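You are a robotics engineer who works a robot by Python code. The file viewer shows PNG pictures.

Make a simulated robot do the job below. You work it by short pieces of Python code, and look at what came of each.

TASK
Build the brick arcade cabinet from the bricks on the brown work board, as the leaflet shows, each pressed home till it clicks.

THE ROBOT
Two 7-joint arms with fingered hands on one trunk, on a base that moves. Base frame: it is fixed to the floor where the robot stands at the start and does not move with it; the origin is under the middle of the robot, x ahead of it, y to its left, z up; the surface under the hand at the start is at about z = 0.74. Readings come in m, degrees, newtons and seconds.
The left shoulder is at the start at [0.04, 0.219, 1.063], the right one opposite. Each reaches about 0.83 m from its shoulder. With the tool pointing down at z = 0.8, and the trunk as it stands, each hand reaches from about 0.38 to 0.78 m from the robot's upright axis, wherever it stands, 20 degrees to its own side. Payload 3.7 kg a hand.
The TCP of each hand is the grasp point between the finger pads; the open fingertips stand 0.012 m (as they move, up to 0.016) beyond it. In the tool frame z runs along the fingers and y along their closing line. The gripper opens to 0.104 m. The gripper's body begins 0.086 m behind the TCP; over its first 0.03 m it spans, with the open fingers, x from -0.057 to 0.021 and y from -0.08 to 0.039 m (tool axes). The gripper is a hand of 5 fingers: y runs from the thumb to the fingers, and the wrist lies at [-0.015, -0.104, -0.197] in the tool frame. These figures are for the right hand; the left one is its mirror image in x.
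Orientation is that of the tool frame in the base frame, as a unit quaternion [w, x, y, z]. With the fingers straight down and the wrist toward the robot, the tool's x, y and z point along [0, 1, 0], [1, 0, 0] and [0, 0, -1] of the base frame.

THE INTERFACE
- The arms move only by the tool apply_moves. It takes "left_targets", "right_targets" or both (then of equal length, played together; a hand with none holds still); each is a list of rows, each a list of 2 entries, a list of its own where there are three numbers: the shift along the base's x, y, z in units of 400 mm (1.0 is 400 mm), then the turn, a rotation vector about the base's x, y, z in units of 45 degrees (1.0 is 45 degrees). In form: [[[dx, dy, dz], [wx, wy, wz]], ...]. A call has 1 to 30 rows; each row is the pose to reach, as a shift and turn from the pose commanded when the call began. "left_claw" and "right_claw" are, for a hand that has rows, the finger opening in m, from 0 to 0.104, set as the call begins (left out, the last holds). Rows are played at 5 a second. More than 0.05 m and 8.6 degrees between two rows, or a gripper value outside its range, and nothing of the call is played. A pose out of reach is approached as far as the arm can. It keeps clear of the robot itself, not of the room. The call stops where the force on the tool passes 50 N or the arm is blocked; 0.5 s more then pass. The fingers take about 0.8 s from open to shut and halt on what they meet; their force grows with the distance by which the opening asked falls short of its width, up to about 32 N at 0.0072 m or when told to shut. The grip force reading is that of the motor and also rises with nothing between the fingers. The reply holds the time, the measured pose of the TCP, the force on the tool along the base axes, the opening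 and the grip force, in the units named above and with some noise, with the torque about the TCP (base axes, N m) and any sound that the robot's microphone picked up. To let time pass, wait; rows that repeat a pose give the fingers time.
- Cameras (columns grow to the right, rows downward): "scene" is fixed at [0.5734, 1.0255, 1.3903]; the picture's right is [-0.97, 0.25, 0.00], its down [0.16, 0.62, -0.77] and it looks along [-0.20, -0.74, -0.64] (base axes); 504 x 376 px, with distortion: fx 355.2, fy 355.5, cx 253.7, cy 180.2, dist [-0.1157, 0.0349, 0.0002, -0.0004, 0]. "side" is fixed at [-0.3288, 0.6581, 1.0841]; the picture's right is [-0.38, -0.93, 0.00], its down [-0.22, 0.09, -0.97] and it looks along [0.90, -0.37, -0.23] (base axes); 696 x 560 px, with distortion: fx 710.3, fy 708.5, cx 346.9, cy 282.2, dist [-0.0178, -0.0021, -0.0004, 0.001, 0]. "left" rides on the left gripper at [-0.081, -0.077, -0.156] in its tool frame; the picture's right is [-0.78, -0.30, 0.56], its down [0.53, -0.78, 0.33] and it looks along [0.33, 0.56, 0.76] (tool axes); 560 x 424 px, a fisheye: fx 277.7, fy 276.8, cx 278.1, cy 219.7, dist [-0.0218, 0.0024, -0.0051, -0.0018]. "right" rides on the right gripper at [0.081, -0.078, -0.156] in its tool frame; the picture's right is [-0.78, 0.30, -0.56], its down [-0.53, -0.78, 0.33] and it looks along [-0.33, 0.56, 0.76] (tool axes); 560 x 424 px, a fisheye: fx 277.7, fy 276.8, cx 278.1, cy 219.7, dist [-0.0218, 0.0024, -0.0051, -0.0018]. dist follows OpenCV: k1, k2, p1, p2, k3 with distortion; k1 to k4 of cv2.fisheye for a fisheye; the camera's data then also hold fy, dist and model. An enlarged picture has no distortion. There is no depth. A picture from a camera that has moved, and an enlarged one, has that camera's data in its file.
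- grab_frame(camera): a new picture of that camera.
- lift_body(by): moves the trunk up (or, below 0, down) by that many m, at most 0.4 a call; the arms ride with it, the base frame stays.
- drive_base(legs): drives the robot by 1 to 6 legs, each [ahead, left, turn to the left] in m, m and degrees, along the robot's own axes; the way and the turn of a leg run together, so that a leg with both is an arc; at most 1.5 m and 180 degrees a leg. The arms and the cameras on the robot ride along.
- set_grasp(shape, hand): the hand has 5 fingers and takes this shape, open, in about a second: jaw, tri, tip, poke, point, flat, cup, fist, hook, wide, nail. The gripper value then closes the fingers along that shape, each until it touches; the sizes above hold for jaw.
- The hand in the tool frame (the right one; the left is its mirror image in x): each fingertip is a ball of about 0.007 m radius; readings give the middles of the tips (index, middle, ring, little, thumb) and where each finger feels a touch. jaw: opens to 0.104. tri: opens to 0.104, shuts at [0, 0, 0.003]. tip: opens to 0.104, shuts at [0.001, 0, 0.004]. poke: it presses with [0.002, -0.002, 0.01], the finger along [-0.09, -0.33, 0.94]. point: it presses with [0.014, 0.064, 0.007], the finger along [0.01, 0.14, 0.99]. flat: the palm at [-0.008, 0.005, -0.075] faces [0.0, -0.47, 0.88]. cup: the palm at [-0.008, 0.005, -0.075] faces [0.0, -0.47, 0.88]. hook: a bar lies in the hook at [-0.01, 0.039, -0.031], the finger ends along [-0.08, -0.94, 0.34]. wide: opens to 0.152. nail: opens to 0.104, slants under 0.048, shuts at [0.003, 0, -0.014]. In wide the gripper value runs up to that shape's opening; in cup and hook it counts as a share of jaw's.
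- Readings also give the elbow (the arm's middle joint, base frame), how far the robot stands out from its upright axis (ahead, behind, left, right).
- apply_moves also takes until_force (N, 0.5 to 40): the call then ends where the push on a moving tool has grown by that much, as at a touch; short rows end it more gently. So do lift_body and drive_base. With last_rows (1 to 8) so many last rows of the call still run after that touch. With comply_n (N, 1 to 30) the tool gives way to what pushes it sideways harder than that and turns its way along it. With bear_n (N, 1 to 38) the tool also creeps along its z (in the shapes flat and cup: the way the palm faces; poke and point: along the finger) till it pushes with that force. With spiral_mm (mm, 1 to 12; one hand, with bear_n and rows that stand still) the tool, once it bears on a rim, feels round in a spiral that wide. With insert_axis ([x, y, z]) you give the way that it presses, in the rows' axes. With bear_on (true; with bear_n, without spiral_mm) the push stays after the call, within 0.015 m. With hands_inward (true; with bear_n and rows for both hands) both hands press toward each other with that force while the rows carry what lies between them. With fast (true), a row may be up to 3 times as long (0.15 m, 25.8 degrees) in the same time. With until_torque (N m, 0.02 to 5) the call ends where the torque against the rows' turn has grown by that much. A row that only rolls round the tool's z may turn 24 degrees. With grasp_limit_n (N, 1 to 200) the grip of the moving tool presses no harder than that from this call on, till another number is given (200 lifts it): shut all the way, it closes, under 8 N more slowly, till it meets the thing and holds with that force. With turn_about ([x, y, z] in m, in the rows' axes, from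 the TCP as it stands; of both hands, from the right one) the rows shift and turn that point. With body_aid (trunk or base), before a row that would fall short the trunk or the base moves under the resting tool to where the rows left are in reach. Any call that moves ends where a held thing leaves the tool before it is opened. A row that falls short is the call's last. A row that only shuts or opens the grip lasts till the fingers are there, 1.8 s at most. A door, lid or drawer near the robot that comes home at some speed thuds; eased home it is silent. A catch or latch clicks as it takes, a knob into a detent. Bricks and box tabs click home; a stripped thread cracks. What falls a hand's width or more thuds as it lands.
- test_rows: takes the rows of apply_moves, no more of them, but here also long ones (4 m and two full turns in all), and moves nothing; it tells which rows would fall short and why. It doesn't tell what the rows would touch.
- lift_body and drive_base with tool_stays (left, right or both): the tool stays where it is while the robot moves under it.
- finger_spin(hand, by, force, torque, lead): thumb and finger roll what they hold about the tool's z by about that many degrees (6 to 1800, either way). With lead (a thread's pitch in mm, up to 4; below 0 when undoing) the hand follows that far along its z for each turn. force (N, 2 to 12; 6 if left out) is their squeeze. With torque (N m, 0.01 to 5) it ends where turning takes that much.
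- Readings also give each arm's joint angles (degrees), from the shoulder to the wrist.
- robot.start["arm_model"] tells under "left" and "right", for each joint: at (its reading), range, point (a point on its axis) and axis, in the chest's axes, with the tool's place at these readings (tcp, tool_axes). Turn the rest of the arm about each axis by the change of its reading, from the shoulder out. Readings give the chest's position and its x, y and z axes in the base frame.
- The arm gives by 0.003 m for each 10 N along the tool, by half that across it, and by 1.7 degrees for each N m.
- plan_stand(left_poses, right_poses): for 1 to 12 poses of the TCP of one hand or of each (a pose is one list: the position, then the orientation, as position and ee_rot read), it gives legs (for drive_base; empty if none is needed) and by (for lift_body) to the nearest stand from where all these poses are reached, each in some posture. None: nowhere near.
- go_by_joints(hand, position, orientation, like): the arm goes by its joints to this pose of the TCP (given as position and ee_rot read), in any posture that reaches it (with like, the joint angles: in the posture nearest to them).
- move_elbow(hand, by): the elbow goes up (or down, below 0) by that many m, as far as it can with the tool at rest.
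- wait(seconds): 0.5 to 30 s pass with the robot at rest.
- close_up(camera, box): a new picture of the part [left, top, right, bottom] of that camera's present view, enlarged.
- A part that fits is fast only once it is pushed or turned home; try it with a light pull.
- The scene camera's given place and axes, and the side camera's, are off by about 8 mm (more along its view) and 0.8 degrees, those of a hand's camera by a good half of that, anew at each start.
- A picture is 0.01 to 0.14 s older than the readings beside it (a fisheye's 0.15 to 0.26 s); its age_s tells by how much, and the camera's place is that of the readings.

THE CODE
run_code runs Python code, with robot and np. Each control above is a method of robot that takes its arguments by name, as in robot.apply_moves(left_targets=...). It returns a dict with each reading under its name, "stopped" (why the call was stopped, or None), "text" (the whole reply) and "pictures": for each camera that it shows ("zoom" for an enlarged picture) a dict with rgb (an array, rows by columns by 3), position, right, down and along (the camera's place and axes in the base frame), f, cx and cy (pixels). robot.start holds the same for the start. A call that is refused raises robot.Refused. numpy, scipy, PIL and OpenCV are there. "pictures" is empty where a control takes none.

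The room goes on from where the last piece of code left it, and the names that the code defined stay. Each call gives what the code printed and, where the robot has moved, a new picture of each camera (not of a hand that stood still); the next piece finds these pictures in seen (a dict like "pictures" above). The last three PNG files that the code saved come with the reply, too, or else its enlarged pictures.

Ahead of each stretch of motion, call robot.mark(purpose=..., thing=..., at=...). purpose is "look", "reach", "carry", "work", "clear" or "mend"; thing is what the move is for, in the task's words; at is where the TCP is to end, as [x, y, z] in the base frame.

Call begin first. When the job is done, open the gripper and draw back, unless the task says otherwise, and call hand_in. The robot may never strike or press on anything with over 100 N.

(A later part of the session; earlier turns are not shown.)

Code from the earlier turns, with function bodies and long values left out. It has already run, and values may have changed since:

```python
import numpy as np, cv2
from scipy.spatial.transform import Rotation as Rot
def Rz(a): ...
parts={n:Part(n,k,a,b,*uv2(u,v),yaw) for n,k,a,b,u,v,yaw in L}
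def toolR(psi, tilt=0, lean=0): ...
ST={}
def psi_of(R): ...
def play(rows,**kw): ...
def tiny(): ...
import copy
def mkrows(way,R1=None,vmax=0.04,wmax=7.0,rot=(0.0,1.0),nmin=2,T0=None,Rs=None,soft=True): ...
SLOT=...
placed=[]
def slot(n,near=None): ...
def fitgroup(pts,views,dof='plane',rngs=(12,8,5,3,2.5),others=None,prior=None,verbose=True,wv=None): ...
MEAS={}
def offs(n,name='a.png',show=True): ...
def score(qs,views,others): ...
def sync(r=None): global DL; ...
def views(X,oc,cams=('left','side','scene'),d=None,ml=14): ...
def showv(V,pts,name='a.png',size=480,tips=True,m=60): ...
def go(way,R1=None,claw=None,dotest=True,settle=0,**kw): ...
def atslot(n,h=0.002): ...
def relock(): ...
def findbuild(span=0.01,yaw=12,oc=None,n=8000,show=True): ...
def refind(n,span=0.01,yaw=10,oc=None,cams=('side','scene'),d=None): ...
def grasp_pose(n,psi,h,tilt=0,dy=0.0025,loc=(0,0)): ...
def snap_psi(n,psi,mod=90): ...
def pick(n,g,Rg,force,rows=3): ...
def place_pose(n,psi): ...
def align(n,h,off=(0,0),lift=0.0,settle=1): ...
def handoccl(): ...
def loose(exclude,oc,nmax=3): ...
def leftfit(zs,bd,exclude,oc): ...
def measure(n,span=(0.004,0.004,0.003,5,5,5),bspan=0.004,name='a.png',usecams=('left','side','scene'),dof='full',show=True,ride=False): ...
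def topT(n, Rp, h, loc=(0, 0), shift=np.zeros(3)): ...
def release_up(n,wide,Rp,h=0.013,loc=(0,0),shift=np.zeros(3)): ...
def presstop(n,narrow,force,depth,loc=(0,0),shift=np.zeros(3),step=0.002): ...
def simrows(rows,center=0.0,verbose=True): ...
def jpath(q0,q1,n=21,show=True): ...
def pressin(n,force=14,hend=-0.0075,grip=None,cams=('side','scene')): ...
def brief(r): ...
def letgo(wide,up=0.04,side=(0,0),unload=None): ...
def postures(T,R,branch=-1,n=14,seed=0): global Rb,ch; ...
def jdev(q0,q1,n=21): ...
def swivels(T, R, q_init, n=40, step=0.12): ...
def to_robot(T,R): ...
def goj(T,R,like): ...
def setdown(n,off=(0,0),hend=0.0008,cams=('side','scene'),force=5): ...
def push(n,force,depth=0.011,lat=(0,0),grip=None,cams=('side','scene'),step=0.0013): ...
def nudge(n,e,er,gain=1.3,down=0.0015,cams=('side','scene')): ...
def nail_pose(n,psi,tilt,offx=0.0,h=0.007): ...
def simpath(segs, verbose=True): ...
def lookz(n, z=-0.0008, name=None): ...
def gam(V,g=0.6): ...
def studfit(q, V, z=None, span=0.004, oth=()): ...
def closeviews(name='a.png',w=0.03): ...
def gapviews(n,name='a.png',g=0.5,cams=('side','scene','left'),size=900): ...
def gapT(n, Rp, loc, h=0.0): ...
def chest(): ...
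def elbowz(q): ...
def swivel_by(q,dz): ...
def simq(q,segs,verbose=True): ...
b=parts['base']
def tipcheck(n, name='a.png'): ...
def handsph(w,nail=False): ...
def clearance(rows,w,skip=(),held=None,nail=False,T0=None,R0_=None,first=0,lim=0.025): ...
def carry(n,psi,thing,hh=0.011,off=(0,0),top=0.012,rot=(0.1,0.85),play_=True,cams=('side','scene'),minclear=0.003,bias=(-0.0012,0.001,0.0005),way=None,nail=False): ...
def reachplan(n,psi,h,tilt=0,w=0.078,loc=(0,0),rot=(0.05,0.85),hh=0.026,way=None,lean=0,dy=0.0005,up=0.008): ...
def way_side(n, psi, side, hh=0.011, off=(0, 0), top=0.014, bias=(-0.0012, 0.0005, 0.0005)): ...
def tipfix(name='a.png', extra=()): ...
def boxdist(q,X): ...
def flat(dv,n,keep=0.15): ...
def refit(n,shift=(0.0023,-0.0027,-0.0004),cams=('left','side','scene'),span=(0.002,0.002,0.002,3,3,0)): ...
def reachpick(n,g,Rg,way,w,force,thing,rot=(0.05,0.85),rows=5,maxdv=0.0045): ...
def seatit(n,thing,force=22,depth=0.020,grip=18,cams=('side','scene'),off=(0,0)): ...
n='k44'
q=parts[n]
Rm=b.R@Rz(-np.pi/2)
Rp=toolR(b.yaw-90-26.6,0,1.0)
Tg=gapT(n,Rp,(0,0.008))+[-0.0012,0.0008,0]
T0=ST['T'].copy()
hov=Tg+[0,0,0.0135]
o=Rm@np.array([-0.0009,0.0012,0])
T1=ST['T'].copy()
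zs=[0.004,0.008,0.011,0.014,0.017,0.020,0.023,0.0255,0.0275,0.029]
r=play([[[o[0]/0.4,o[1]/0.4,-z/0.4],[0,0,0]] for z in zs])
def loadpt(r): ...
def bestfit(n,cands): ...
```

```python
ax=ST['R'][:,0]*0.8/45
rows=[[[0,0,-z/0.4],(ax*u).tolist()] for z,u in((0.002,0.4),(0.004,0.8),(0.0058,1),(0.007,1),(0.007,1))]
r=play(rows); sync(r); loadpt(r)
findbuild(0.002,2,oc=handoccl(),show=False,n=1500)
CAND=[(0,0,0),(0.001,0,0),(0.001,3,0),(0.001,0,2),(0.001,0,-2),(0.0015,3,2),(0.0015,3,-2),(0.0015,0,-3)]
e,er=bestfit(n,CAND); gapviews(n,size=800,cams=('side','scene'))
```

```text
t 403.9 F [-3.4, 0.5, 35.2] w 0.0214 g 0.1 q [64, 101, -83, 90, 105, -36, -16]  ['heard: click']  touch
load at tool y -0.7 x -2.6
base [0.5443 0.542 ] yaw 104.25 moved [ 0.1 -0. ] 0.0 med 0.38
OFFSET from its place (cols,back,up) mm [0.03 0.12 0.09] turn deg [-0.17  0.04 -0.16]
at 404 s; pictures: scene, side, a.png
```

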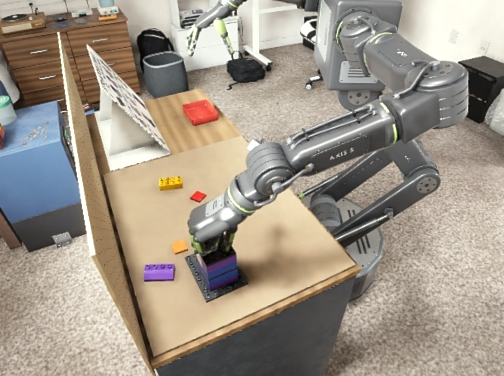

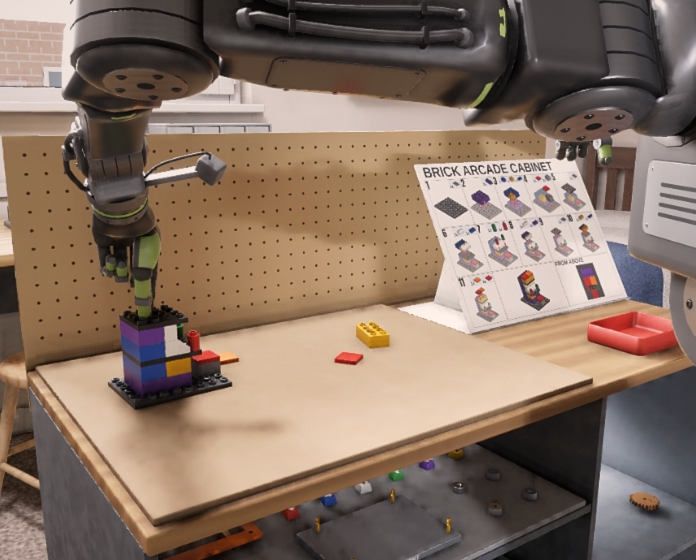

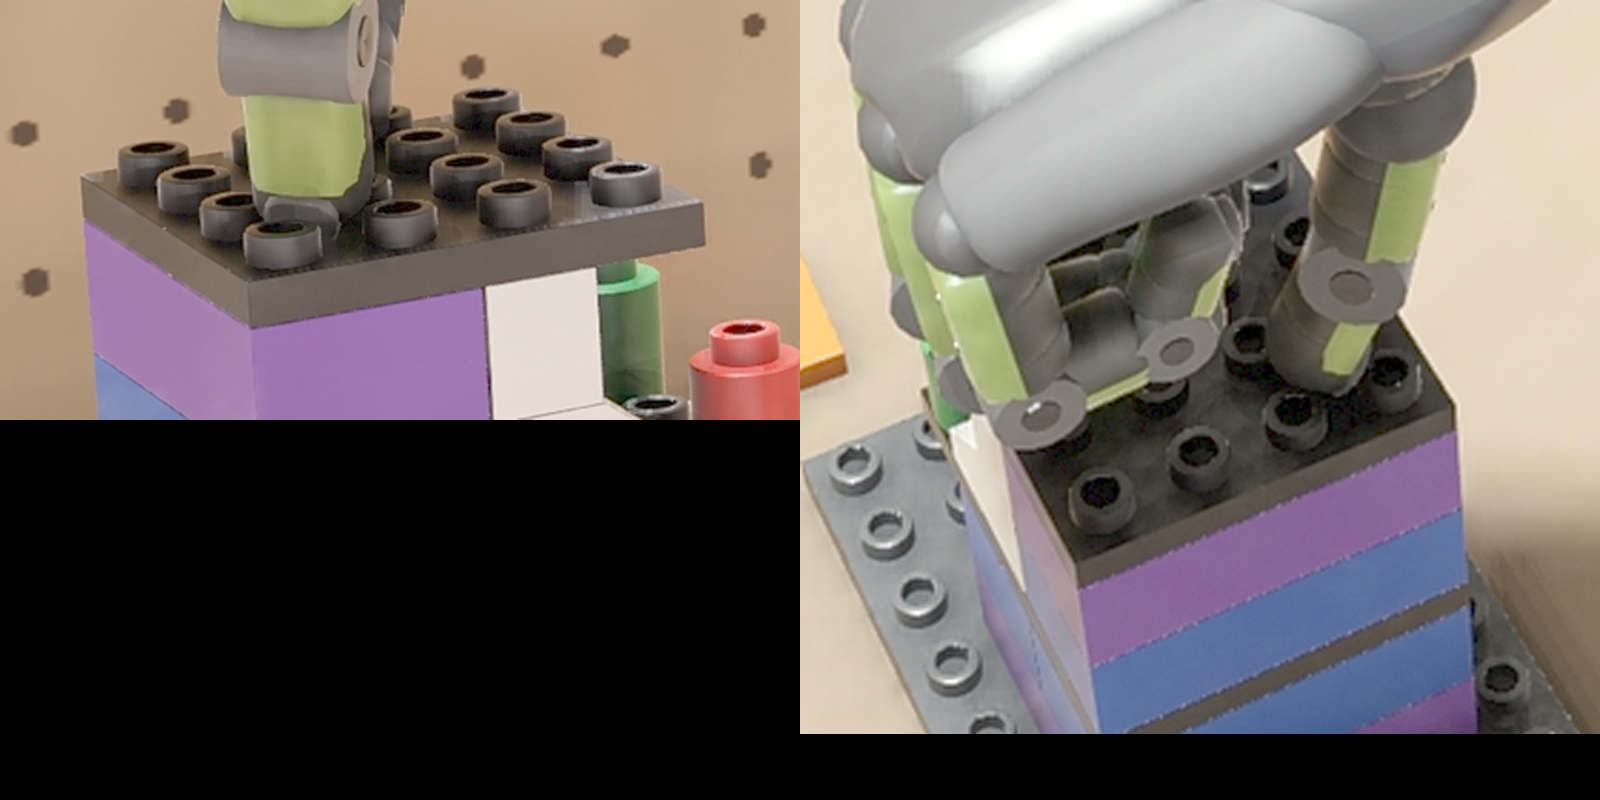

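```python
placed.append(n); relock()
robot.mark(purpose='clear',thing='black 4x4 plate',at=(ST['T']+[0,0,0.015]).tolist())
r=play([[[0,0,z/0.4],[0,0,0]] for z in(0.007,0.015,0.023,0.033)]); sync(r); assert r['left_gripper_force']<1 and 'left_touch' not in r
n='pslope'; refind(n); T0=ST['T'].copy()
for tilt in(0,6):
    g,Rg=grasp_pose(n,snap_psi(n,-11),0.0112,tilt=tilt,dy=0.0005,loc=(0,-0.001)); hov=g+[0,0,0.026]
    way=[T0+[0.05,-0.016,0.004],hov+[-0.012,0.003,0.062],hov+[-0.001,0,0.025],hov]
    rows=mkrows(way,Rg,rot=(0.05,0.6)); clearance(rows,0.077); simq(ST['left_joint angles'],[(way,Rg,dict(rot=(0.05,0.6))),([g],Rg,{})]); clearance(mkrows([g],Rg,T0=hov,Rs=Rg),0.077,T0=hov,R0_=Rg)
tiny()
```

```text
t 405.2 F [-1.0, 0.2, 0.9] w 0.0203 g 0.1 q [64, 103, -80, 92, 104, -40, -14]    
pslope [0.6637 0.524  0.7478] yaw -11.10 tilt [0. 0.] fit [(283, 0.18)]
   moved [ 0.1 -0. ] 0.1
clearance mm (row): {'k44': (np.float64(10.6), 3), 'pslope': (np.float64(14.3), 10), 'peg': (np.float64(16.2), 10), 'w14': (np.float64(17.0), 3), 'rgreen': (np.float64(18.0), 10), 'p2': (np.float64(20.3), 1), 'wslope': (np.float64(21.8), 10), 'k45': (np.float64(24.2), 10)}
   12 rows; end q [ 60.  74. -77.  64.  99. -36. -14.] elbow [0.29 0.55 1.08] err 0.0 j6 max -36 max step 6.0
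   6 rows; end q [ 57.  72. -77.  61. 101. -33. -17.] elbow [0.29 0.54 1.07] err 0.0 j6 max -33 max step 1.0
clearance mm (row): {'pslope': (np.float64(6.0), 2), 'rgreen': (np.float64(11.5), 2), 'k44': (np.float64(13.2), 0), 'wslope': (np.float64(13.2), 4), 'base': (np.float64(14.1), 5), 'peg': (np.float64(16.2), 0), 'k45': (np.float64(16.3), 5), 'w14': (np.float64(21.5), 1), 'b22': (np.float64(21.5), 5)}
clearance mm (row): {'k44': (np.float64(10.7), 3), 'pslope': (np.float64(14.3), 10), 'rgreen': (np.float64(16.3), 10), 'peg': (np.float64(16.8), 10), 'w14': (np.float64(17.1), 3), 'p2': (np.float64(20.3), 1), 'wslope': (np.float64(21.4), 10), 'k45': (np.float64(23.2), 10)}
   12 rows; end q [ 60.  75. -77.  69.  84. -35.  -3.] elbow [0.28 0.55 1.08] err 0.0 j6 max -35 max step 6.0
   6 rows; end q [ 57.  73. -78.  66.  86. -31.  -4.] elbow [0.29 0.55 1.07] err 0.0 j6 max -31 max step 1.0
clearance mm (row): {'pslope': (np.float64(6.0), 2), 'rgreen': (np.float64(9.9), 2), 'wslope': (np.float64(13.2), 4), 'k44': (np.float64(13.2), 0), 'k45': (np.float64(13.8), 5), 'base': (np.float64(14.0), 5), 'peg': (np.float64(16.8), 0), 'b22': (np.float64(21.2), 5), 'w14': (np.float64(23.5), 1)}
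at 405 s; pictures: scene, right, left, side, z.png
```

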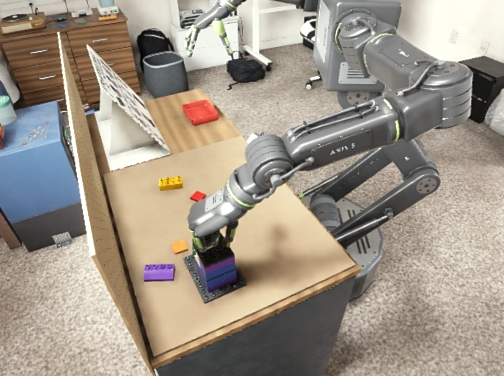

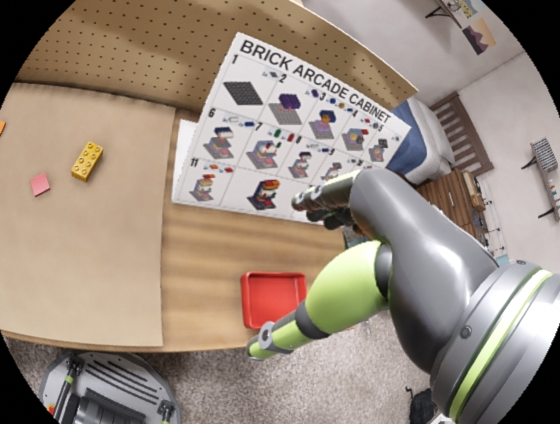

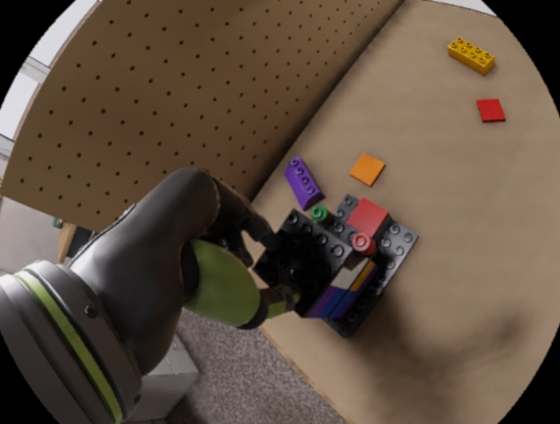

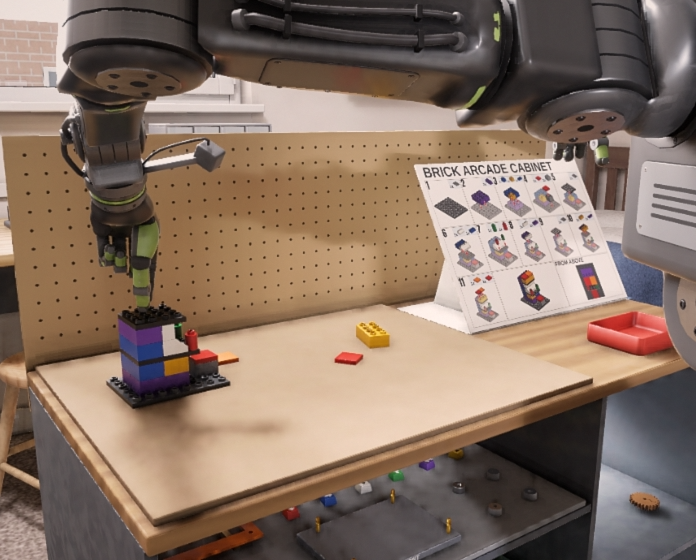

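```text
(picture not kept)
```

```python
import inspect
VF=findbuild(0.004,3,oc=handoccl(),show=True)
print(SLOT)
```

```text
base [0.5482 0.5438] yaw 104.07 moved [3.9 1.8] -0.2 med 0.41
{'p3': (3, 4, 1, 4, 1, 0, 90), 'p1': (1, 2, 1, 4, 1, 0, 90), 'y22': (1, 2, 3, 4, 1, 1, 0), 'b22': (3, 4, 3, 4, 1, 1, 0), 'blueA': (1, 4, 1, 2, 1, 1, 0), 'grey': (2, 3, 6, 7, 1, 0, 0), 'redA': (2, 3, 6, 7, 1, 1, 0), 'k45': (1, 4, 1, 5, 1, 2, 90), 'wslope': (1, 4, 3, 4, 2, 2, 180), 'blueB': (1, 4, 1, 2, 2, 2, 0), 'rred': (1, 1, 5, 5, 2, 2, 0), 'rgreen': (4, 4, 5, 5, 2, 2, 0), 'p2': (1, 4, 1, 2, 2, 3, 0), 'w14': (1, 4, 3, 3, 2, 3, 0), 'k44': (1, 4, 1, 4, 2, 4, 0), 'pslope': (1, 4, 1, 2, 3, 4, 0), 'y24': (1, 4, 3, 4, 3, 4, 0), 'redB': (1, 2, 3, 4, 3, 5, 0), 'orange': (3, 4, 3, 4, 3, 5, 0)}
at 405 s; pictures: a.png
```

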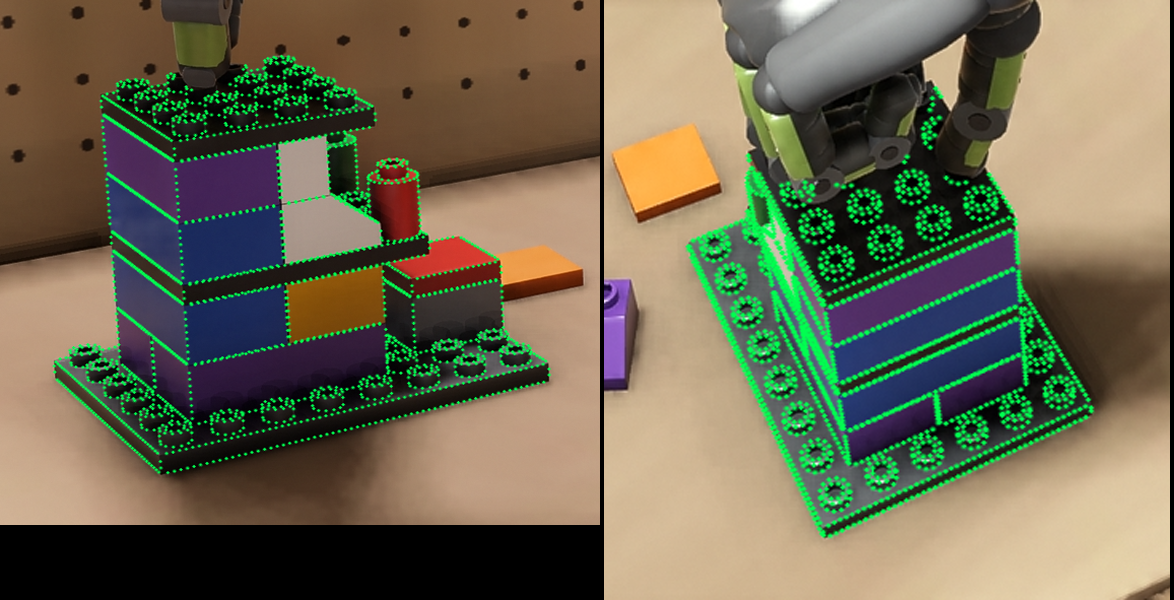

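```python
n='pslope'
V=refind(n,0.004,4)
showv(V,[parts[n]],tips=False)
g,Rg=grasp_pose(n,snap_psi(n,-11),0.0112,tilt=0,dy=0.0005,loc=(0,-0.001)); T0=ST['T'].copy()
hov=g+[0,0,0.026]; way=[T0+[0.05,-0.016,0.004],hov+[-0.012,0.003,0.062],hov+[-0.001,0,0.025],hov]
rot=(0.05,0.6)
rows=mkrows(way,Rg,rot=rot); clearance(rows,0.077); simq(ST['left_joint angles'],[(way,Rg,dict(rot=rot)),([g],Rg,{})])
clearance(mkrows([g],Rg,T0=hov,Rs=Rg),0.077,T0=hov,R0_=Rg)
print(g,psi_of(Rg),len(rows), parts[n].t, parts[n].yaw)
```

```text
pslope [0.6637 0.5241 0.7478] yaw -11.10 tilt [0. 0.] fit [(283, 0.18)]
   moved [-0.  0.] -0.0
clearance mm (row): {'k44': (np.float64(9.6), 10), 'pslope': (np.float64(14.3), 10), 'rgreen': (np.float64(14.7), 10), 'peg': (np.float64(16.2), 10), 'w14': (np.float64(16.4), 0), 'wslope': (np.float64(19.0), 10), 'k45': (np.float64(20.2), 10), 'p2': (np.float64(20.4), 1), 'b22': (np.float64(24.4), 10)}
   12 rows; end q [ 60.  74. -77.  64.  99. -36. -14.] elbow [0.29 0.55 1.08] err 0.0 j6 max -36 max step 6.0
   6 rows; end q [ 57.  72. -77.  61. 101. -33. -17.] elbow [0.29 0.54 1.07] err 0.0 j6 max -33 max step 1.0
clearance mm (row): {'pslope': (np.float64(6.0), 2), 'rgreen': (np.float64(7.5), 2), 'wslope': (np.float64(9.6), 4), 'k44': (np.float64(9.6), 0), 'base': (np.float64(10.1), 5), 'k45': (np.float64(12.8), 5), 'peg': (np.float64(16.2), 0), 'b22': (np.float64(18.7), 5), 'w14': (np.float64(18.9), 1), 'p3': (np.float64(22.1), 5)}
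[0.66399138 0.52297252 0.76248644] -11.09862897120031 11 [0.66369323 0.52405007 0.74778644] -11.09862897120031
at 405 s; pictures: a.png
```

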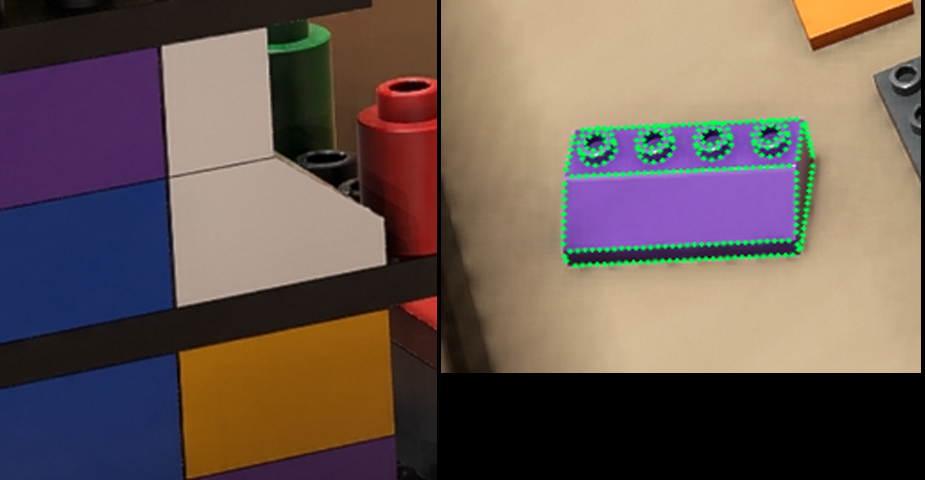

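```python
r=reachpick(n,g,Rg,way,0.077,10,'purple slope',rot=(0.05,0.6))
print(ST['left_grip_width'],ST['left_gripper_force'],ST['left_touch'])
```

```text
t 408.3 F [-0.8, -0.3, 0.6] w 0.0773 g 0.0 q [60, 75, -78, 66, 98, -35, -13]    
   T [0.6652 0.5225 0.7864] err mm [ 1.2 -0.4 -2.1] roterr [ 0.15 -0.19 -0.15] elbow [0.2797, 0.5538, 1.0791]
fixed cams: moved [0. 0.] 0.2 med 0.33
hand cam: part seen at [-0.5  1.4 -0.9] -0.1 med 0.33
[-0.74747084  1.23694757 -0.36506238]
t 409.6 F [1.0, 0.4, -1.1] w 0.0773 g 0.0 q [57, 74, -77, 63, 102, -32, -16]    
   T [0.6618 0.525  0.7623] err mm [-1.4  0.8  0.2] roterr [-0.23  0.11  0.17] elbow [0.2857, 0.5489, 1.0708]
t 411.6 F [-0.1, 0.1, 0.1] w 0.0588 g 10.1 q [57, 74, -77, 63, 102, -32, -16]    touch
[-0.0006, 0.0333, 0.0042] [0.0002, -0.0392, 0.003]
pslope [0.6597 0.5258 0.7467] yaw -11.21 tilt [-0.6 -0.3] fit [(250, 0.34)]
tips in part frame mm [[35.5, -0.6, 11.2], [-37.0, -0.1, 13.1]] touch [[31.5, -0.6, 11.7], [-31.8, -0.2, 12.6]]
0.0588 10.1 [[-0.0006, 0.0293, 0.0037], None, None, None, [0.0001, -0.034, 0.0034]]
at 412 s; pictures: scene, left, side, b.png, a.png
```

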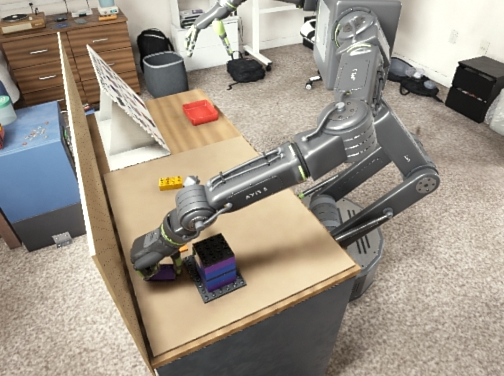

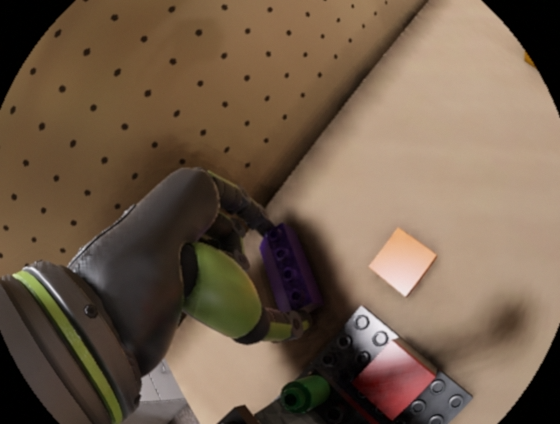

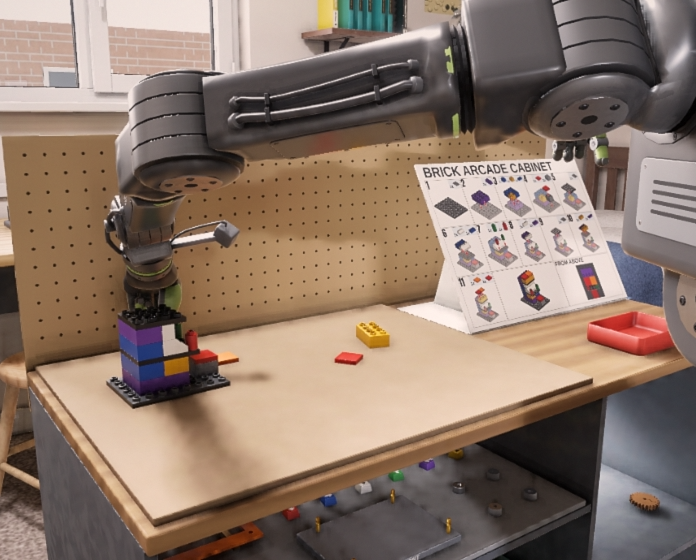

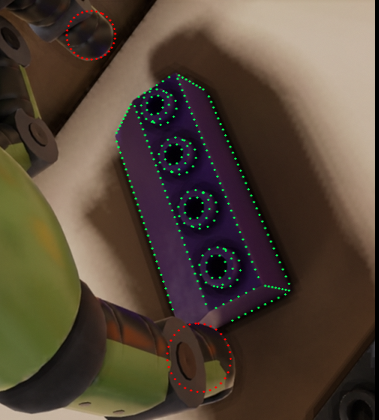

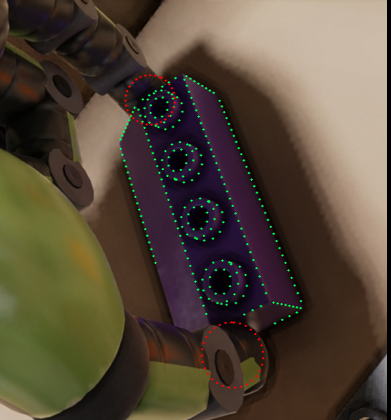

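```python
b=parts['base']; print(ST['clock'],ST['T'],ST['left_grip_width'],ST['left_gripper_force'])
Tt,Rt=place_pose(n,b.yaw-90); print(Tt,psi_of(Rt),psi_of(ST['R']))
T0=ST['T'].copy(); hov=Tt+[0,0,0.011]+np.array([-0.0012,0.001,0.0005])
d=hov-T0; print(d)
way=[T0+[0.0015,0,0.03],T0+[0.002,0.001,0.09],np.r_[(T0+0.2*d)[:2],hov[2]+0.012],np.r_[(T0+0.7*d)[:2],hov[2]+0.014],hov+[0.003,-0.001,0.005],hov]
for rot in [(0.3,0.9),(0.4,0.92)]:
    w_,Rt=carry(n,b.yaw-90,'purple slope',way=way,rot=rot,play_=False)
q=slot(n,near=parts[n].R) if 'near' in inspect.signature(slot).parameters else slot(n)
print(q)
```

```text
411.6 [0.66169716 0.52519961 0.76237742] 0.0588 10.1
[0.54257997 0.57525164 0.85947631] 14.36962044633269 -10.906399926194986
[-0.12031718  0.05105203  0.10859889]
clearance mm (row): {'held-k44': (np.float64(7.6), 12), 'k44': (np.float64(13.7), 12), 'held-p2': (np.float64(14.0), 12), 'held-w14': (np.float64(14.7), 12), 'p2': (np.float64(19.5), 12), 'peg': (np.float64(21.1), 3), 'rgreen': (np.float64(24.4), 2)}
elbow z [1.07, 1.08, 1.09, 1.1, 1.11, 1.12, 1.13, 1.14, 1.15, 1.15, 1.15, 1.15, 1.15] end [ 66. 103. -81.  99.  72. -42.  36.] maxerr 0.0
clearance mm (row): {'held-k44': (np.float64(7.6), 12), 'k44': (np.float64(13.7), 12), 'held-p2': (np.float64(14.0), 12), 'held-w14': (np.float64(14.7), 12), 'p2': (np.float64(19.5), 12), 'peg': (np.float64(21.0), 3), 'rgreen': (np.float64(24.5), 2)}
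elbow z [1.07, 1.08, 1.09, 1.1, 1.11, 1.12, 1.13, 1.14, 1.15, 1.15, 1.15, 1.15, 1.15] end [ 65. 103. -81.  99.  72. -42.  36.] maxerr 0.0
(array([0.54040096, 0.57480695, 0.8438    ]), array([[ 0.97001003, -0.24306491,  0.        ],
       [ 0.24306491,  0.97001003,  0.        ],
       [ 0.        ,  0.        ,  1.        ]]))
at 412 s; pictures: none, as the robot has not moved
```

```python
e=carry(n,b.yaw-90,'purple slope',way=way,rot=(0.3,0.9))
print(e); print(ST['left_grip_width'],ST['left_gripper_force'])
```

```text
clearance mm (row): {'held-k44': (np.float64(7.6), 12), 'k44': (np.float64(13.7), 12), 'held-p2': (np.float64(14.0), 12), 'held-w14': (np.float64(14.7), 12), 'p2': (np.float64(19.5), 12), 'peg': (np.float64(21.1), 3), 'rgreen': (np.float64(24.4), 2)}
elbow z [1.07, 1.08, 1.09, 1.1, 1.11, 1.12, 1.13, 1.14, 1.15, 1.15, 1.15, 1.15, 1.15] end [ 66. 103. -81.  99.  72. -42.  36.] maxerr 0.0
t 414.7 F [0.1, -0.2, 0.0] w 0.0583 g 10.0 q [64, 104, -79, 100, 72, -43, 36]    touch
   T [0.542  0.5758 0.8722] err mm [ 0.6 -0.4  1.2] roterr [ 0.18 -0.15 -0.07] elbow [0.1525, 0.5955, 1.1506]
base [0.5482 0.5438] yaw 104.12 moved [0. 0.] 0.1 med 0.43
scores [4.06, 4.07, 4.07] pslope [0.5413 0.5743 0.8565] yaw 14.02 tilt [-0.  -0.4] fit [(138, 0.32), (88, 0.42)]
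OFFSET from its place (cols,back,up) mm [ 0.76 -0.73 12.75] turn deg [ 0.36 -0.12 -0.09]
(array([ 0.00075562, -0.00072938,  0.0127472 ]), array([ 0.35783041, -0.1207728 , -0.0946311 ]))
0.0583 10.0
at 415 s; pictures: scene, left, side, a.png
```

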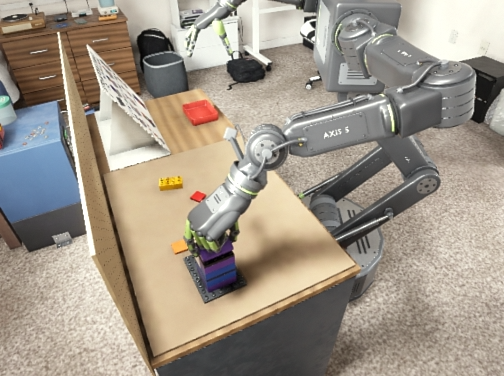

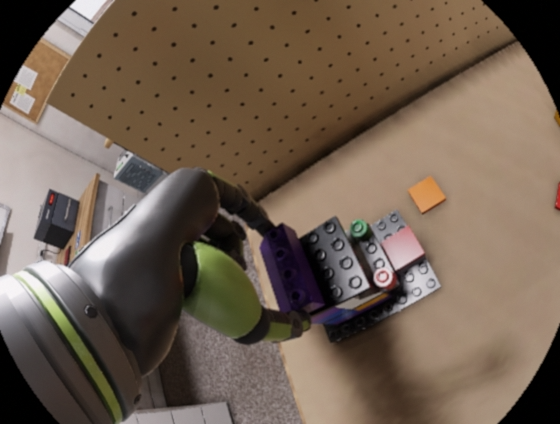

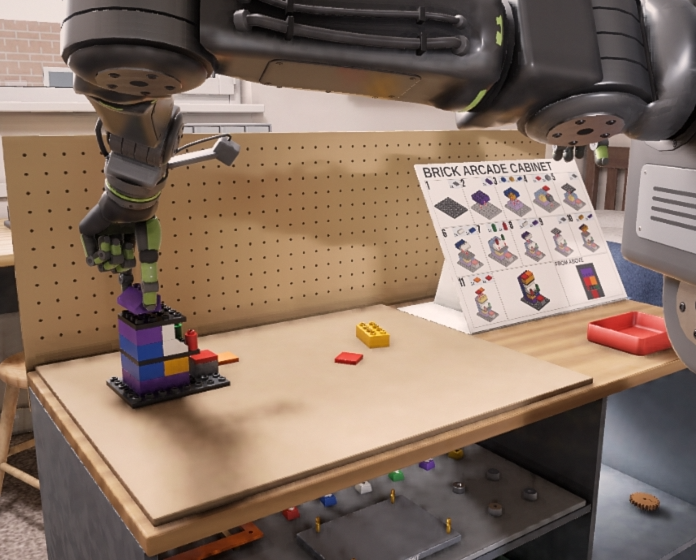

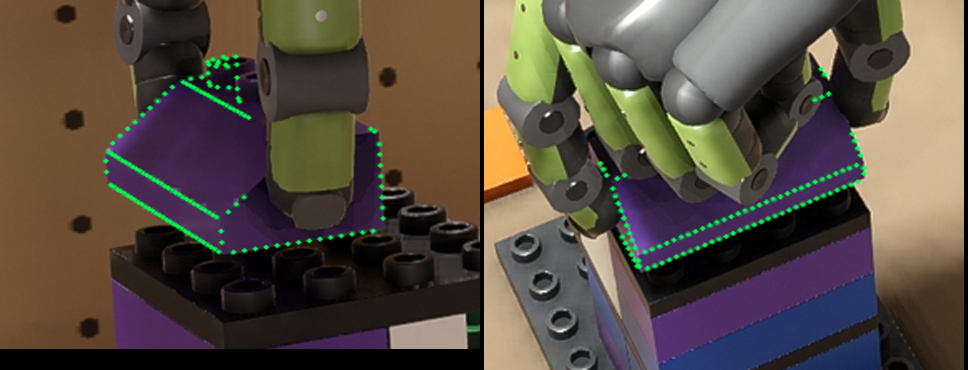

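```python
ok=seatit(n,'purple slope'); print(ok)
```

```text
t 416.6 F [-0.5, -0.3, 3.0] w 0.0583 g 9.9 q [63, 103, -80, 99, 73, -40, 36]    touch
TCP from seated pose [-0.3  0.1  2.9]
base [0.5482 0.5438] yaw 104.09 moved [-0.  0.] -0.0 med 0.42
scores [4.34, 4.34, 4.34] pslope [0.5405 0.5751 0.8472] yaw 14.02 tilt [-0.  -0.3] fit [(134, 0.34), (93, 0.44)]
OFFSET from its place (cols,back,up) mm [0.15 0.22 3.41] turn deg [ 0.25 -0.11 -0.06]
tips in part frame mm [[33.9, 0.9, 10.5], [-38.6, 1.3, 12.5]] touch [[29.9, 1.8, 11.0], [-32.7, 1.8, 12.8]]
t 419.5 F [-0.7, -1.3, 22.0] w 0.056 g 17.8 q [62, 102, -82, 98, 72, -38, 38]  ['heard: click']  touch
base [0.5482 0.5438] yaw 104.09 moved [0. 0.] 0.0 med 0.41
scores [3.75, 3.75, 3.75] pslope [0.5406 0.5751 0.8438] yaw 14.03 tilt [-0.2  0.1] fit [(138, 0.29), (85, 0.31)]
OFFSET from its place (cols,back,up) mm [ 0.2   0.17 -0.03] turn deg [-0.11 -0.19 -0.06]
tips in part frame mm [[33.2, 1.6, 6.8], [-38.6, 0.2, 6.7]] touch [[30.0, 1.6, 6.6], [-33.4, 0.1, 6.5]]
[0.0, 0.06, -0.04]
True
at 420 s; pictures: scene, left, side, a.png
```

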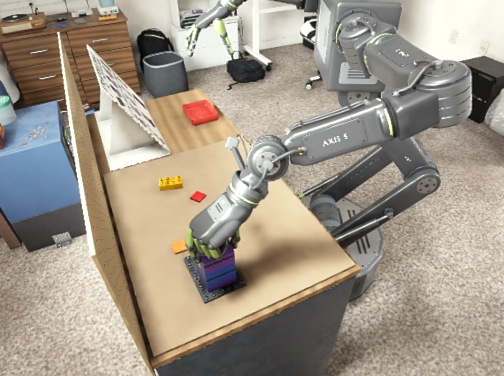

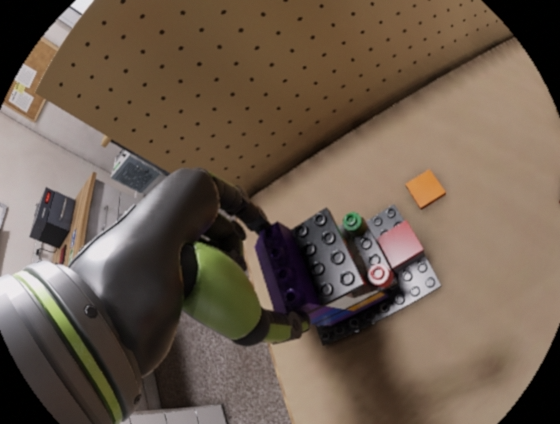

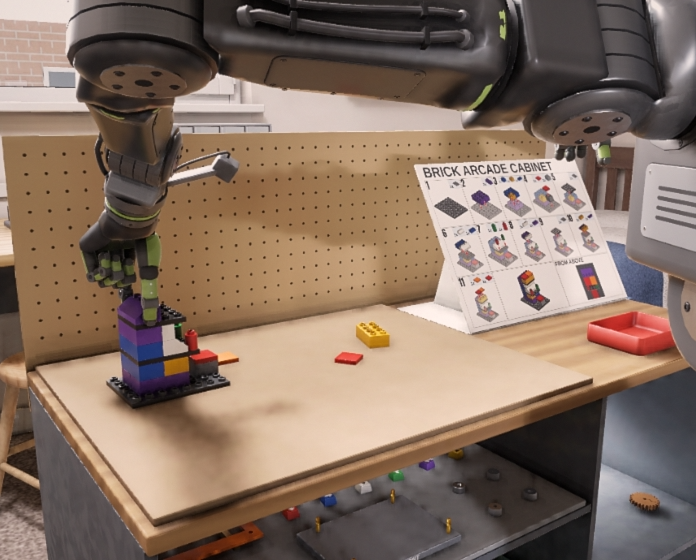

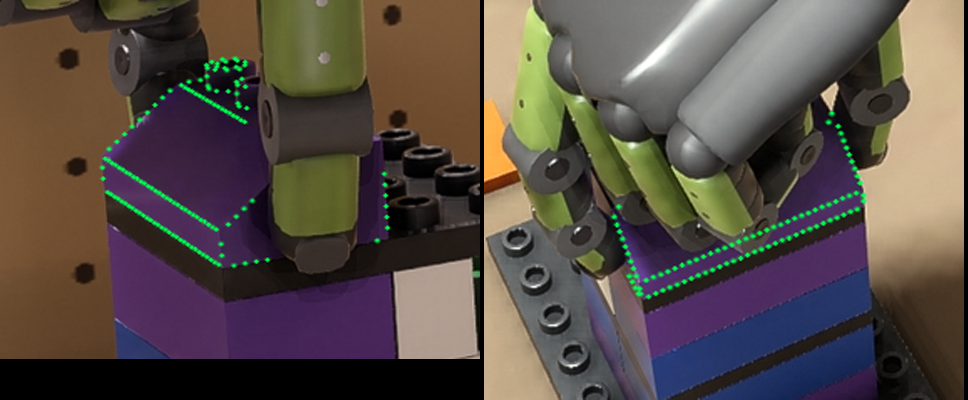

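```python
robot.mark(purpose='clear',thing='purple slope',at=(ST['T']+[0,0,0.035]).tolist())
r=letgo(0.078,up=0.03)
print(ST['left_grip_width'],ST['left_gripper_force'],ST.get('left_touch'), 'touch' in r['text'] if isinstance(r,dict) else r)
placed.append(n); relock()
VF=findbuild(0.004,3,oc=handoccl(),show=True)
n='y24'; V=refind(n,0.004,4)
g,Rg,way=reachplan(n,snap_psi(n,-4),0.0112,tilt=6,w=0.078)
print(g,way)
```

```text
t 420.2 F [-1.6, -0.5, 5.9] w 0.0561 g 18.1 q [62, 103, -81, 98, 72, -39, 37]    touch
t 421.7 F [0.3, 0.1, 0.2] w 0.0769 g 0.1 q [68, 104, -80, 100, 74, -45, 34]    
0.0769 0.1 [[0.0017, 0.0289, 0.0019], None, None, None, [0.0003, -0.0349, 0.0029]] False
base [0.548 0.544] yaw 104.18 moved [-0.2  0.2] 0.1 med 0.41
y24 [0.6172 0.2263 0.7478] yaw -4.38 tilt [0. 0.] fit [(348, 0.37), (369, 0.38)]
   moved [ 0. -0.] -0.1
clearance mm (row): {'pslope': (np.float64(13.0), 0), 'y24': (np.float64(14.6), 15)}
   16 rows; end q [ 65.  54. -82. 101.  36. -68.  66.] elbow [0.36 0.47 1.04] err 0.0 j6 max -45 max step 6.0
   6 rows; end q [ 62.  53. -83.  99.  34. -66.  67.] elbow [0.36 0.47 1.03] err 0.0 j6 max -66 max step 1.0
clearance mm (row): {'y24': (np.float64(6.5), 2)}
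[0.61765175 0.22590496 0.76246726] [array([0.55116332, 0.52654808, 0.88984058]), array([0.60469556, 0.28448941, 0.84929126]), array([0.61765175, 0.22590496, 0.78846726])]
at 422 s; pictures: scene, left, side, a.png
```

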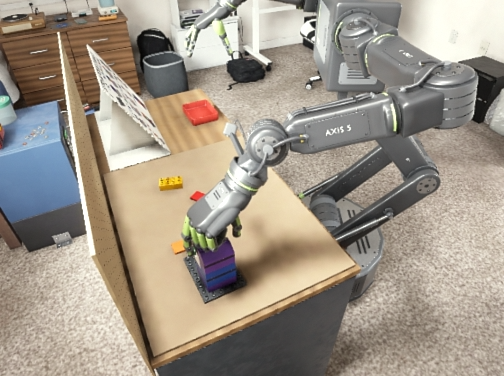

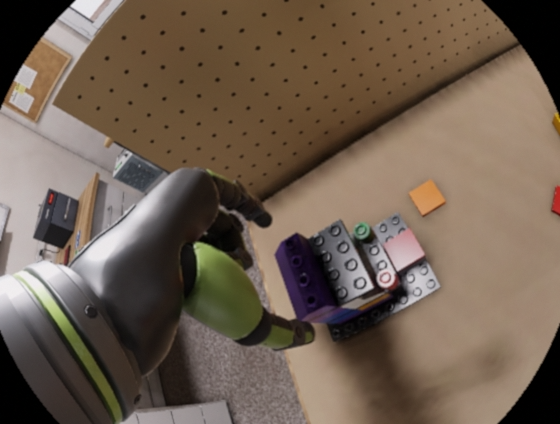

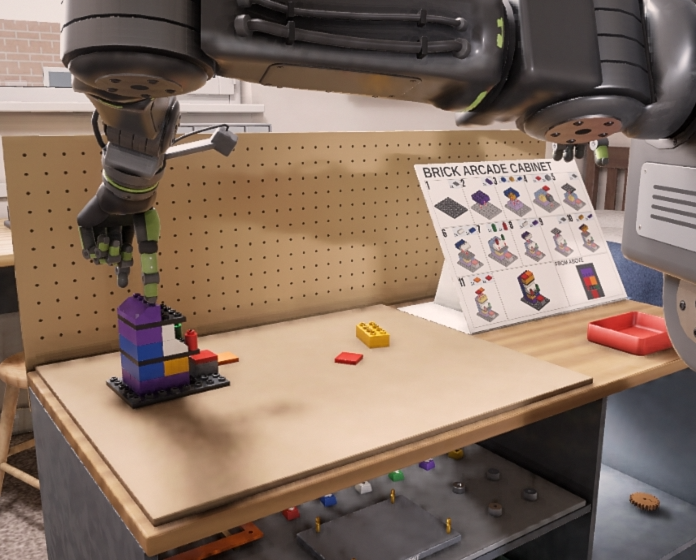

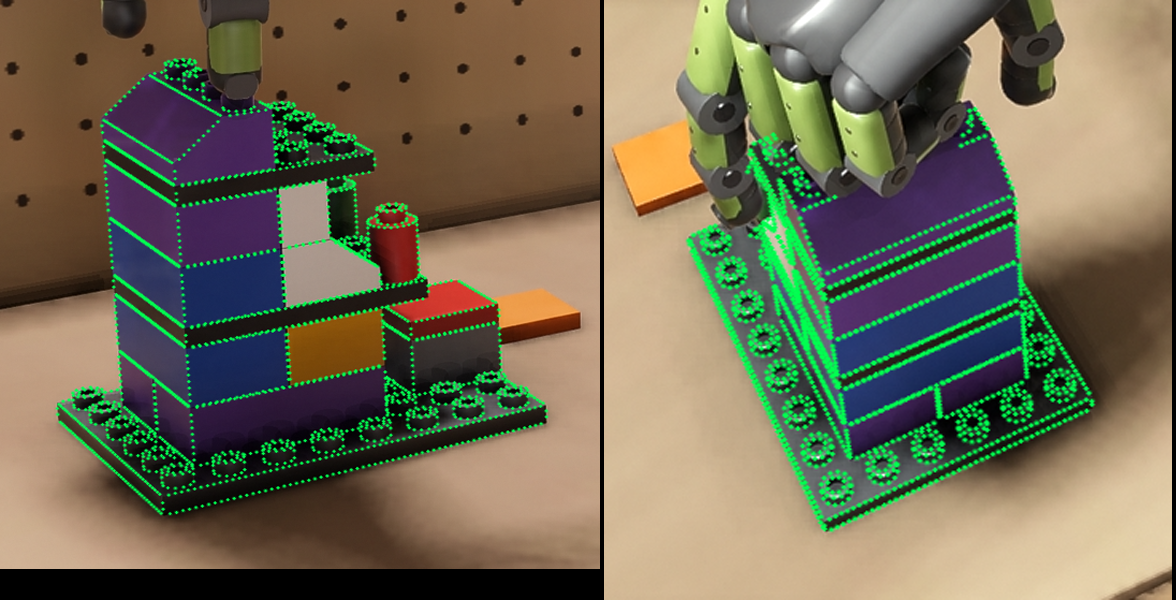

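```python
print(toolR(0,0).round(3)); print(toolR(0,6).round(3)); print(toolR(0,0,6).round(3))
t_,R_=slot('y24',near=Rz(np.radians(14)))
for tl in (0,6,-6):
    Rt_=toolR(b.yaw-90,tl); T_=t_+[0,0,0.0112+0.0035]
    print(tl); clearance([[[0,0,0],[0,0,0]]],0.06,T0=T_,R0_=Rt_,skip=('y24',))
    clearance([[[0,0,0],[0,0,0]]],0.078,T0=T_-[0,0,0.005],R0_=Rt_,skip=('y24',))
for tl in (0,6):
    g,Rg,way=reachplan(n,snap_psi(n,-4),0.0112,tilt=tl,w=0.078)
```

```text
[[ 0.  1.  0.]
 [ 1.  0.  0.]
 [ 0.  0. -1.]]
[[ 0.     1.     0.   ]
 [ 0.995  0.     0.105]
 [ 0.105  0.    -0.995]]
[[ 0.     0.995 -0.105]
 [ 1.     0.     0.   ]
 [ 0.    -0.105 -0.995]]
0
clearance mm (row): {'k44': (np.float64(2.9), 0), 'w14': (np.float64(8.0), 0), 'pslope': (np.float64(8.9), 0), 'p2': (np.float64(16.3), 0)}
clearance mm (row): {'pslope': (np.float64(5.4), 0), 'k44': (np.float64(7.7), 0), 'w14': (np.float64(11.1), 0), 'p2': (np.float64(16.9), 0), 'wslope': (np.float64(24.7), 0)}
6
clearance mm (row): {'k44': (np.float64(2.9), 0), 'w14': (np.float64(8.0), 0), 'pslope': (np.float64(8.5), 0), 'p2': (np.float64(16.0), 0)}
clearance mm (row): {'k44': (np.float64(7.7), 0), 'pslope': (np.float64(7.8), 0), 'w14': (np.float64(11.1), 0), 'p2': (np.float64(16.7), 0), 'wslope': (np.float64(24.7), 0)}
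-6
clearance mm (row): {'k44': (np.float64(2.9), 0), 'pslope': (np.float64(7.8), 0), 'w14': (np.float64(8.1), 0), 'p2': (np.float64(16.6), 0)}
clearance mm (row): {'pslope': (np.float64(3.1), 0), 'k44': (np.float64(7.7), 0), 'w14': (np.float64(11.1), 0), 'p2': (np.float64(17.2), 0), 'wslope': (np.float64(24.8), 0)}
clearance mm (row): {'pslope': (np.float64(13.0), 0), 'y24': (np.float64(14.6), 15)}
   16 rows; end q [ 64.  57. -81. 102.  39. -62.  67.] elbow [0.35 0.49 1.04] err 0.0 j6 max -45 max step 6.0
   6 rows; end q [ 61.  55. -82.  99.  36. -59.  68.] elbow [0.35 0.48 1.03] err 0.0 j6 max -59 max step 1.0
clearance mm (row): {'y24': (np.float64(6.5), 2)}
clearance mm (row): {'pslope': (np.float64(13.0), 0), 'y24': (np.float64(14.6), 15)}
   16 rows; end q [ 65.  54. -82. 101.  36. -68.  66.] elbow [0.36 0.47 1.04] err 0.0 j6 max -45 max step 6.0
   6 rows; end q [ 62.  53. -83.  99.  34. -66.  67.] elbow [0.36 0.47 1.03] err 0.0 j6 max -66 max step 1.0
clearance mm (row): {'y24': (np.float64(6.5), 2)}
at 422 s; pictures: none, as the robot has not moved
```

```python
assert ST['left_gripper_force']<1
g,Rg,way=reachplan(n,snap_psi(n,-4),0.0112,tilt=6,w=0.078)
r=reachpick(n,g,Rg,way,0.078,10,'yellow 2x4 brick')
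print(ST['left_grip_width'],ST['left_gripper_force'])
```

```text
clearance mm (row): {'pslope': (np.float64(13.0), 0), 'y24': (np.float64(14.6), 15)}
   16 rows; end q [ 65.  54. -82. 101.  36. -68.  66.] elbow [0.36 0.47 1.04] err 0.0 j6 max -45 max step 6.0
   6 rows; end q [ 62.  53. -83.  99.  34. -66.  67.] elbow [0.36 0.47 1.03] err 0.0 j6 max -66 max step 1.0
clearance mm (row): {'y24': (np.float64(6.5), 2)}
t 425.4 F [0.0, 0.2, -0.2] w 0.0768 g 0.0 q [65, 55, -82, 103, 36, -68, 66]    
   T [0.6191 0.226  0.7907] err mm [1.4 0.1 2.2] roterr [-0.16 -0.    0.01] elbow [0.3596, 0.4782, 1.0418]
fixed cams: moved [ 0.1 -0.2] -0.1 med 0.41
hand cam: part seen at [0.5 1.2 0.2] 0.0 med 0.37
[0.59320319 1.23299627 0.06658429]
t 427.0 F [0.0, 0.2, -0.8] w 0.0768 g 0.0 q [62, 53, -83, 100, 33, -66, 68]    
   T [0.6175 0.2271 0.7608] err mm [-0.8 -0.  -1.8] roterr [0.18 0.01 0.11] elbow [0.358, 0.4748, 1.0298]
t 429.0 F [0.0, -0.7, 0.6] w 0.058 g 10.6 q [62, 53, -83, 100, 33, -66, 68]    touch
[-0.0002, 0.0351, 0.0039] [-0.0003, -0.0401, 0.0035]
y24 [0.6155 0.2273 0.7482] yaw -3.78 tilt [0.5 0.2] fit [(278, 0.42)]
tips in part frame mm [[37.1, -0.3, 9.3], [-38.1, 0.2, 9.1]] touch [[32.4, -0.1, 9.2], [-31.3, 0.5, 9.9]]
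0.058 10.6
at 429 s; pictures: scene, left, side, b.png, a.png
```

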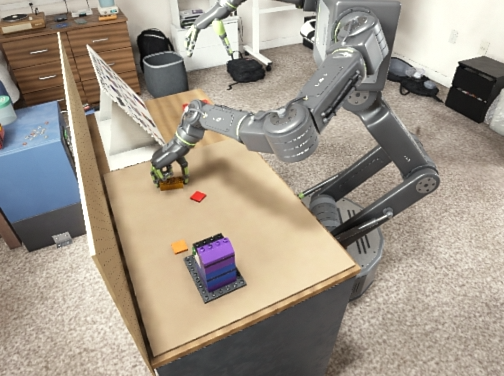

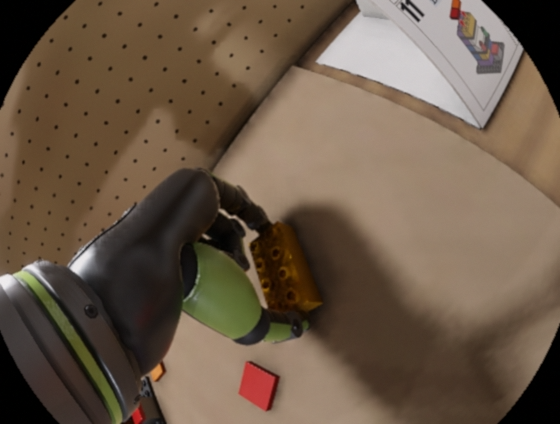

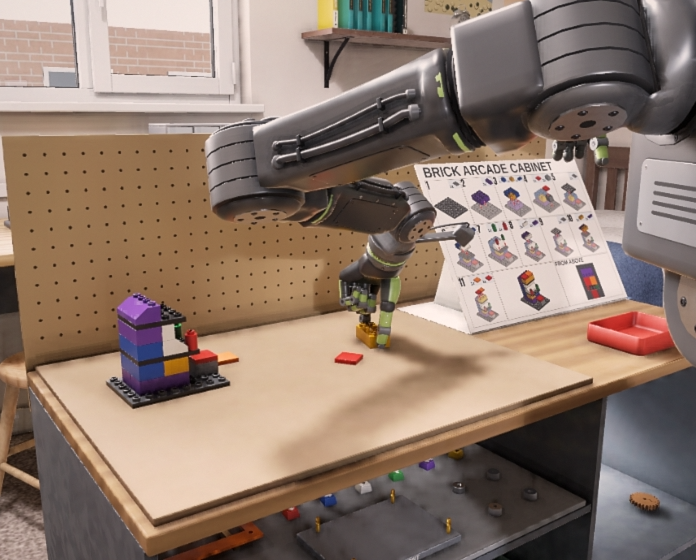

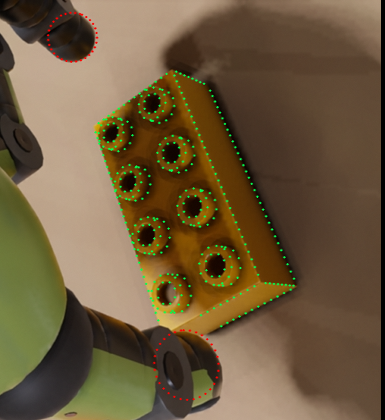

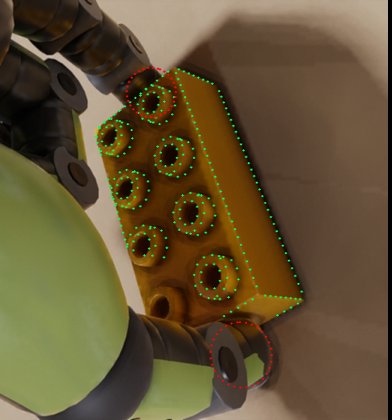

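```python
way,Rt=carry(n,b.yaw-90,'yellow 2x4 brick',off=(0,-0.0045),play_=False)
print(np.round(way,4),psi_of(Rt))
```

```text
clearance mm (row): {'held-pslope': (np.float64(3.2), 15), 'held-k44': (np.float64(7.6), 15), 'k44': (np.float64(11.3), 15), 'pslope': (np.float64(11.8), 15), 'held-w14': (np.float64(14.0), 15), 'held-p2': (np.float64(15.4), 15), 'w14': (np.float64(17.8), 15)}
elbow z [1.03, 1.04, 1.05, 1.06, 1.07, 1.08, 1.1, 1.11, 1.12, 1.13, 1.14, 1.14, 1.14, 1.14, 1.14, 1.14] end [ 65.  99. -80. 106.  56. -51.  49.] maxerr 0.0
[[0.6167 0.2309 0.7831]
 [0.5836 0.3845 0.8564]
 [0.5587 0.4998 0.8803]
 [0.5507 0.537  0.8731]
 [0.5499 0.5409 0.8683]] 13.705224757673825
at 429 s; pictures: none, as the robot has not moved
```

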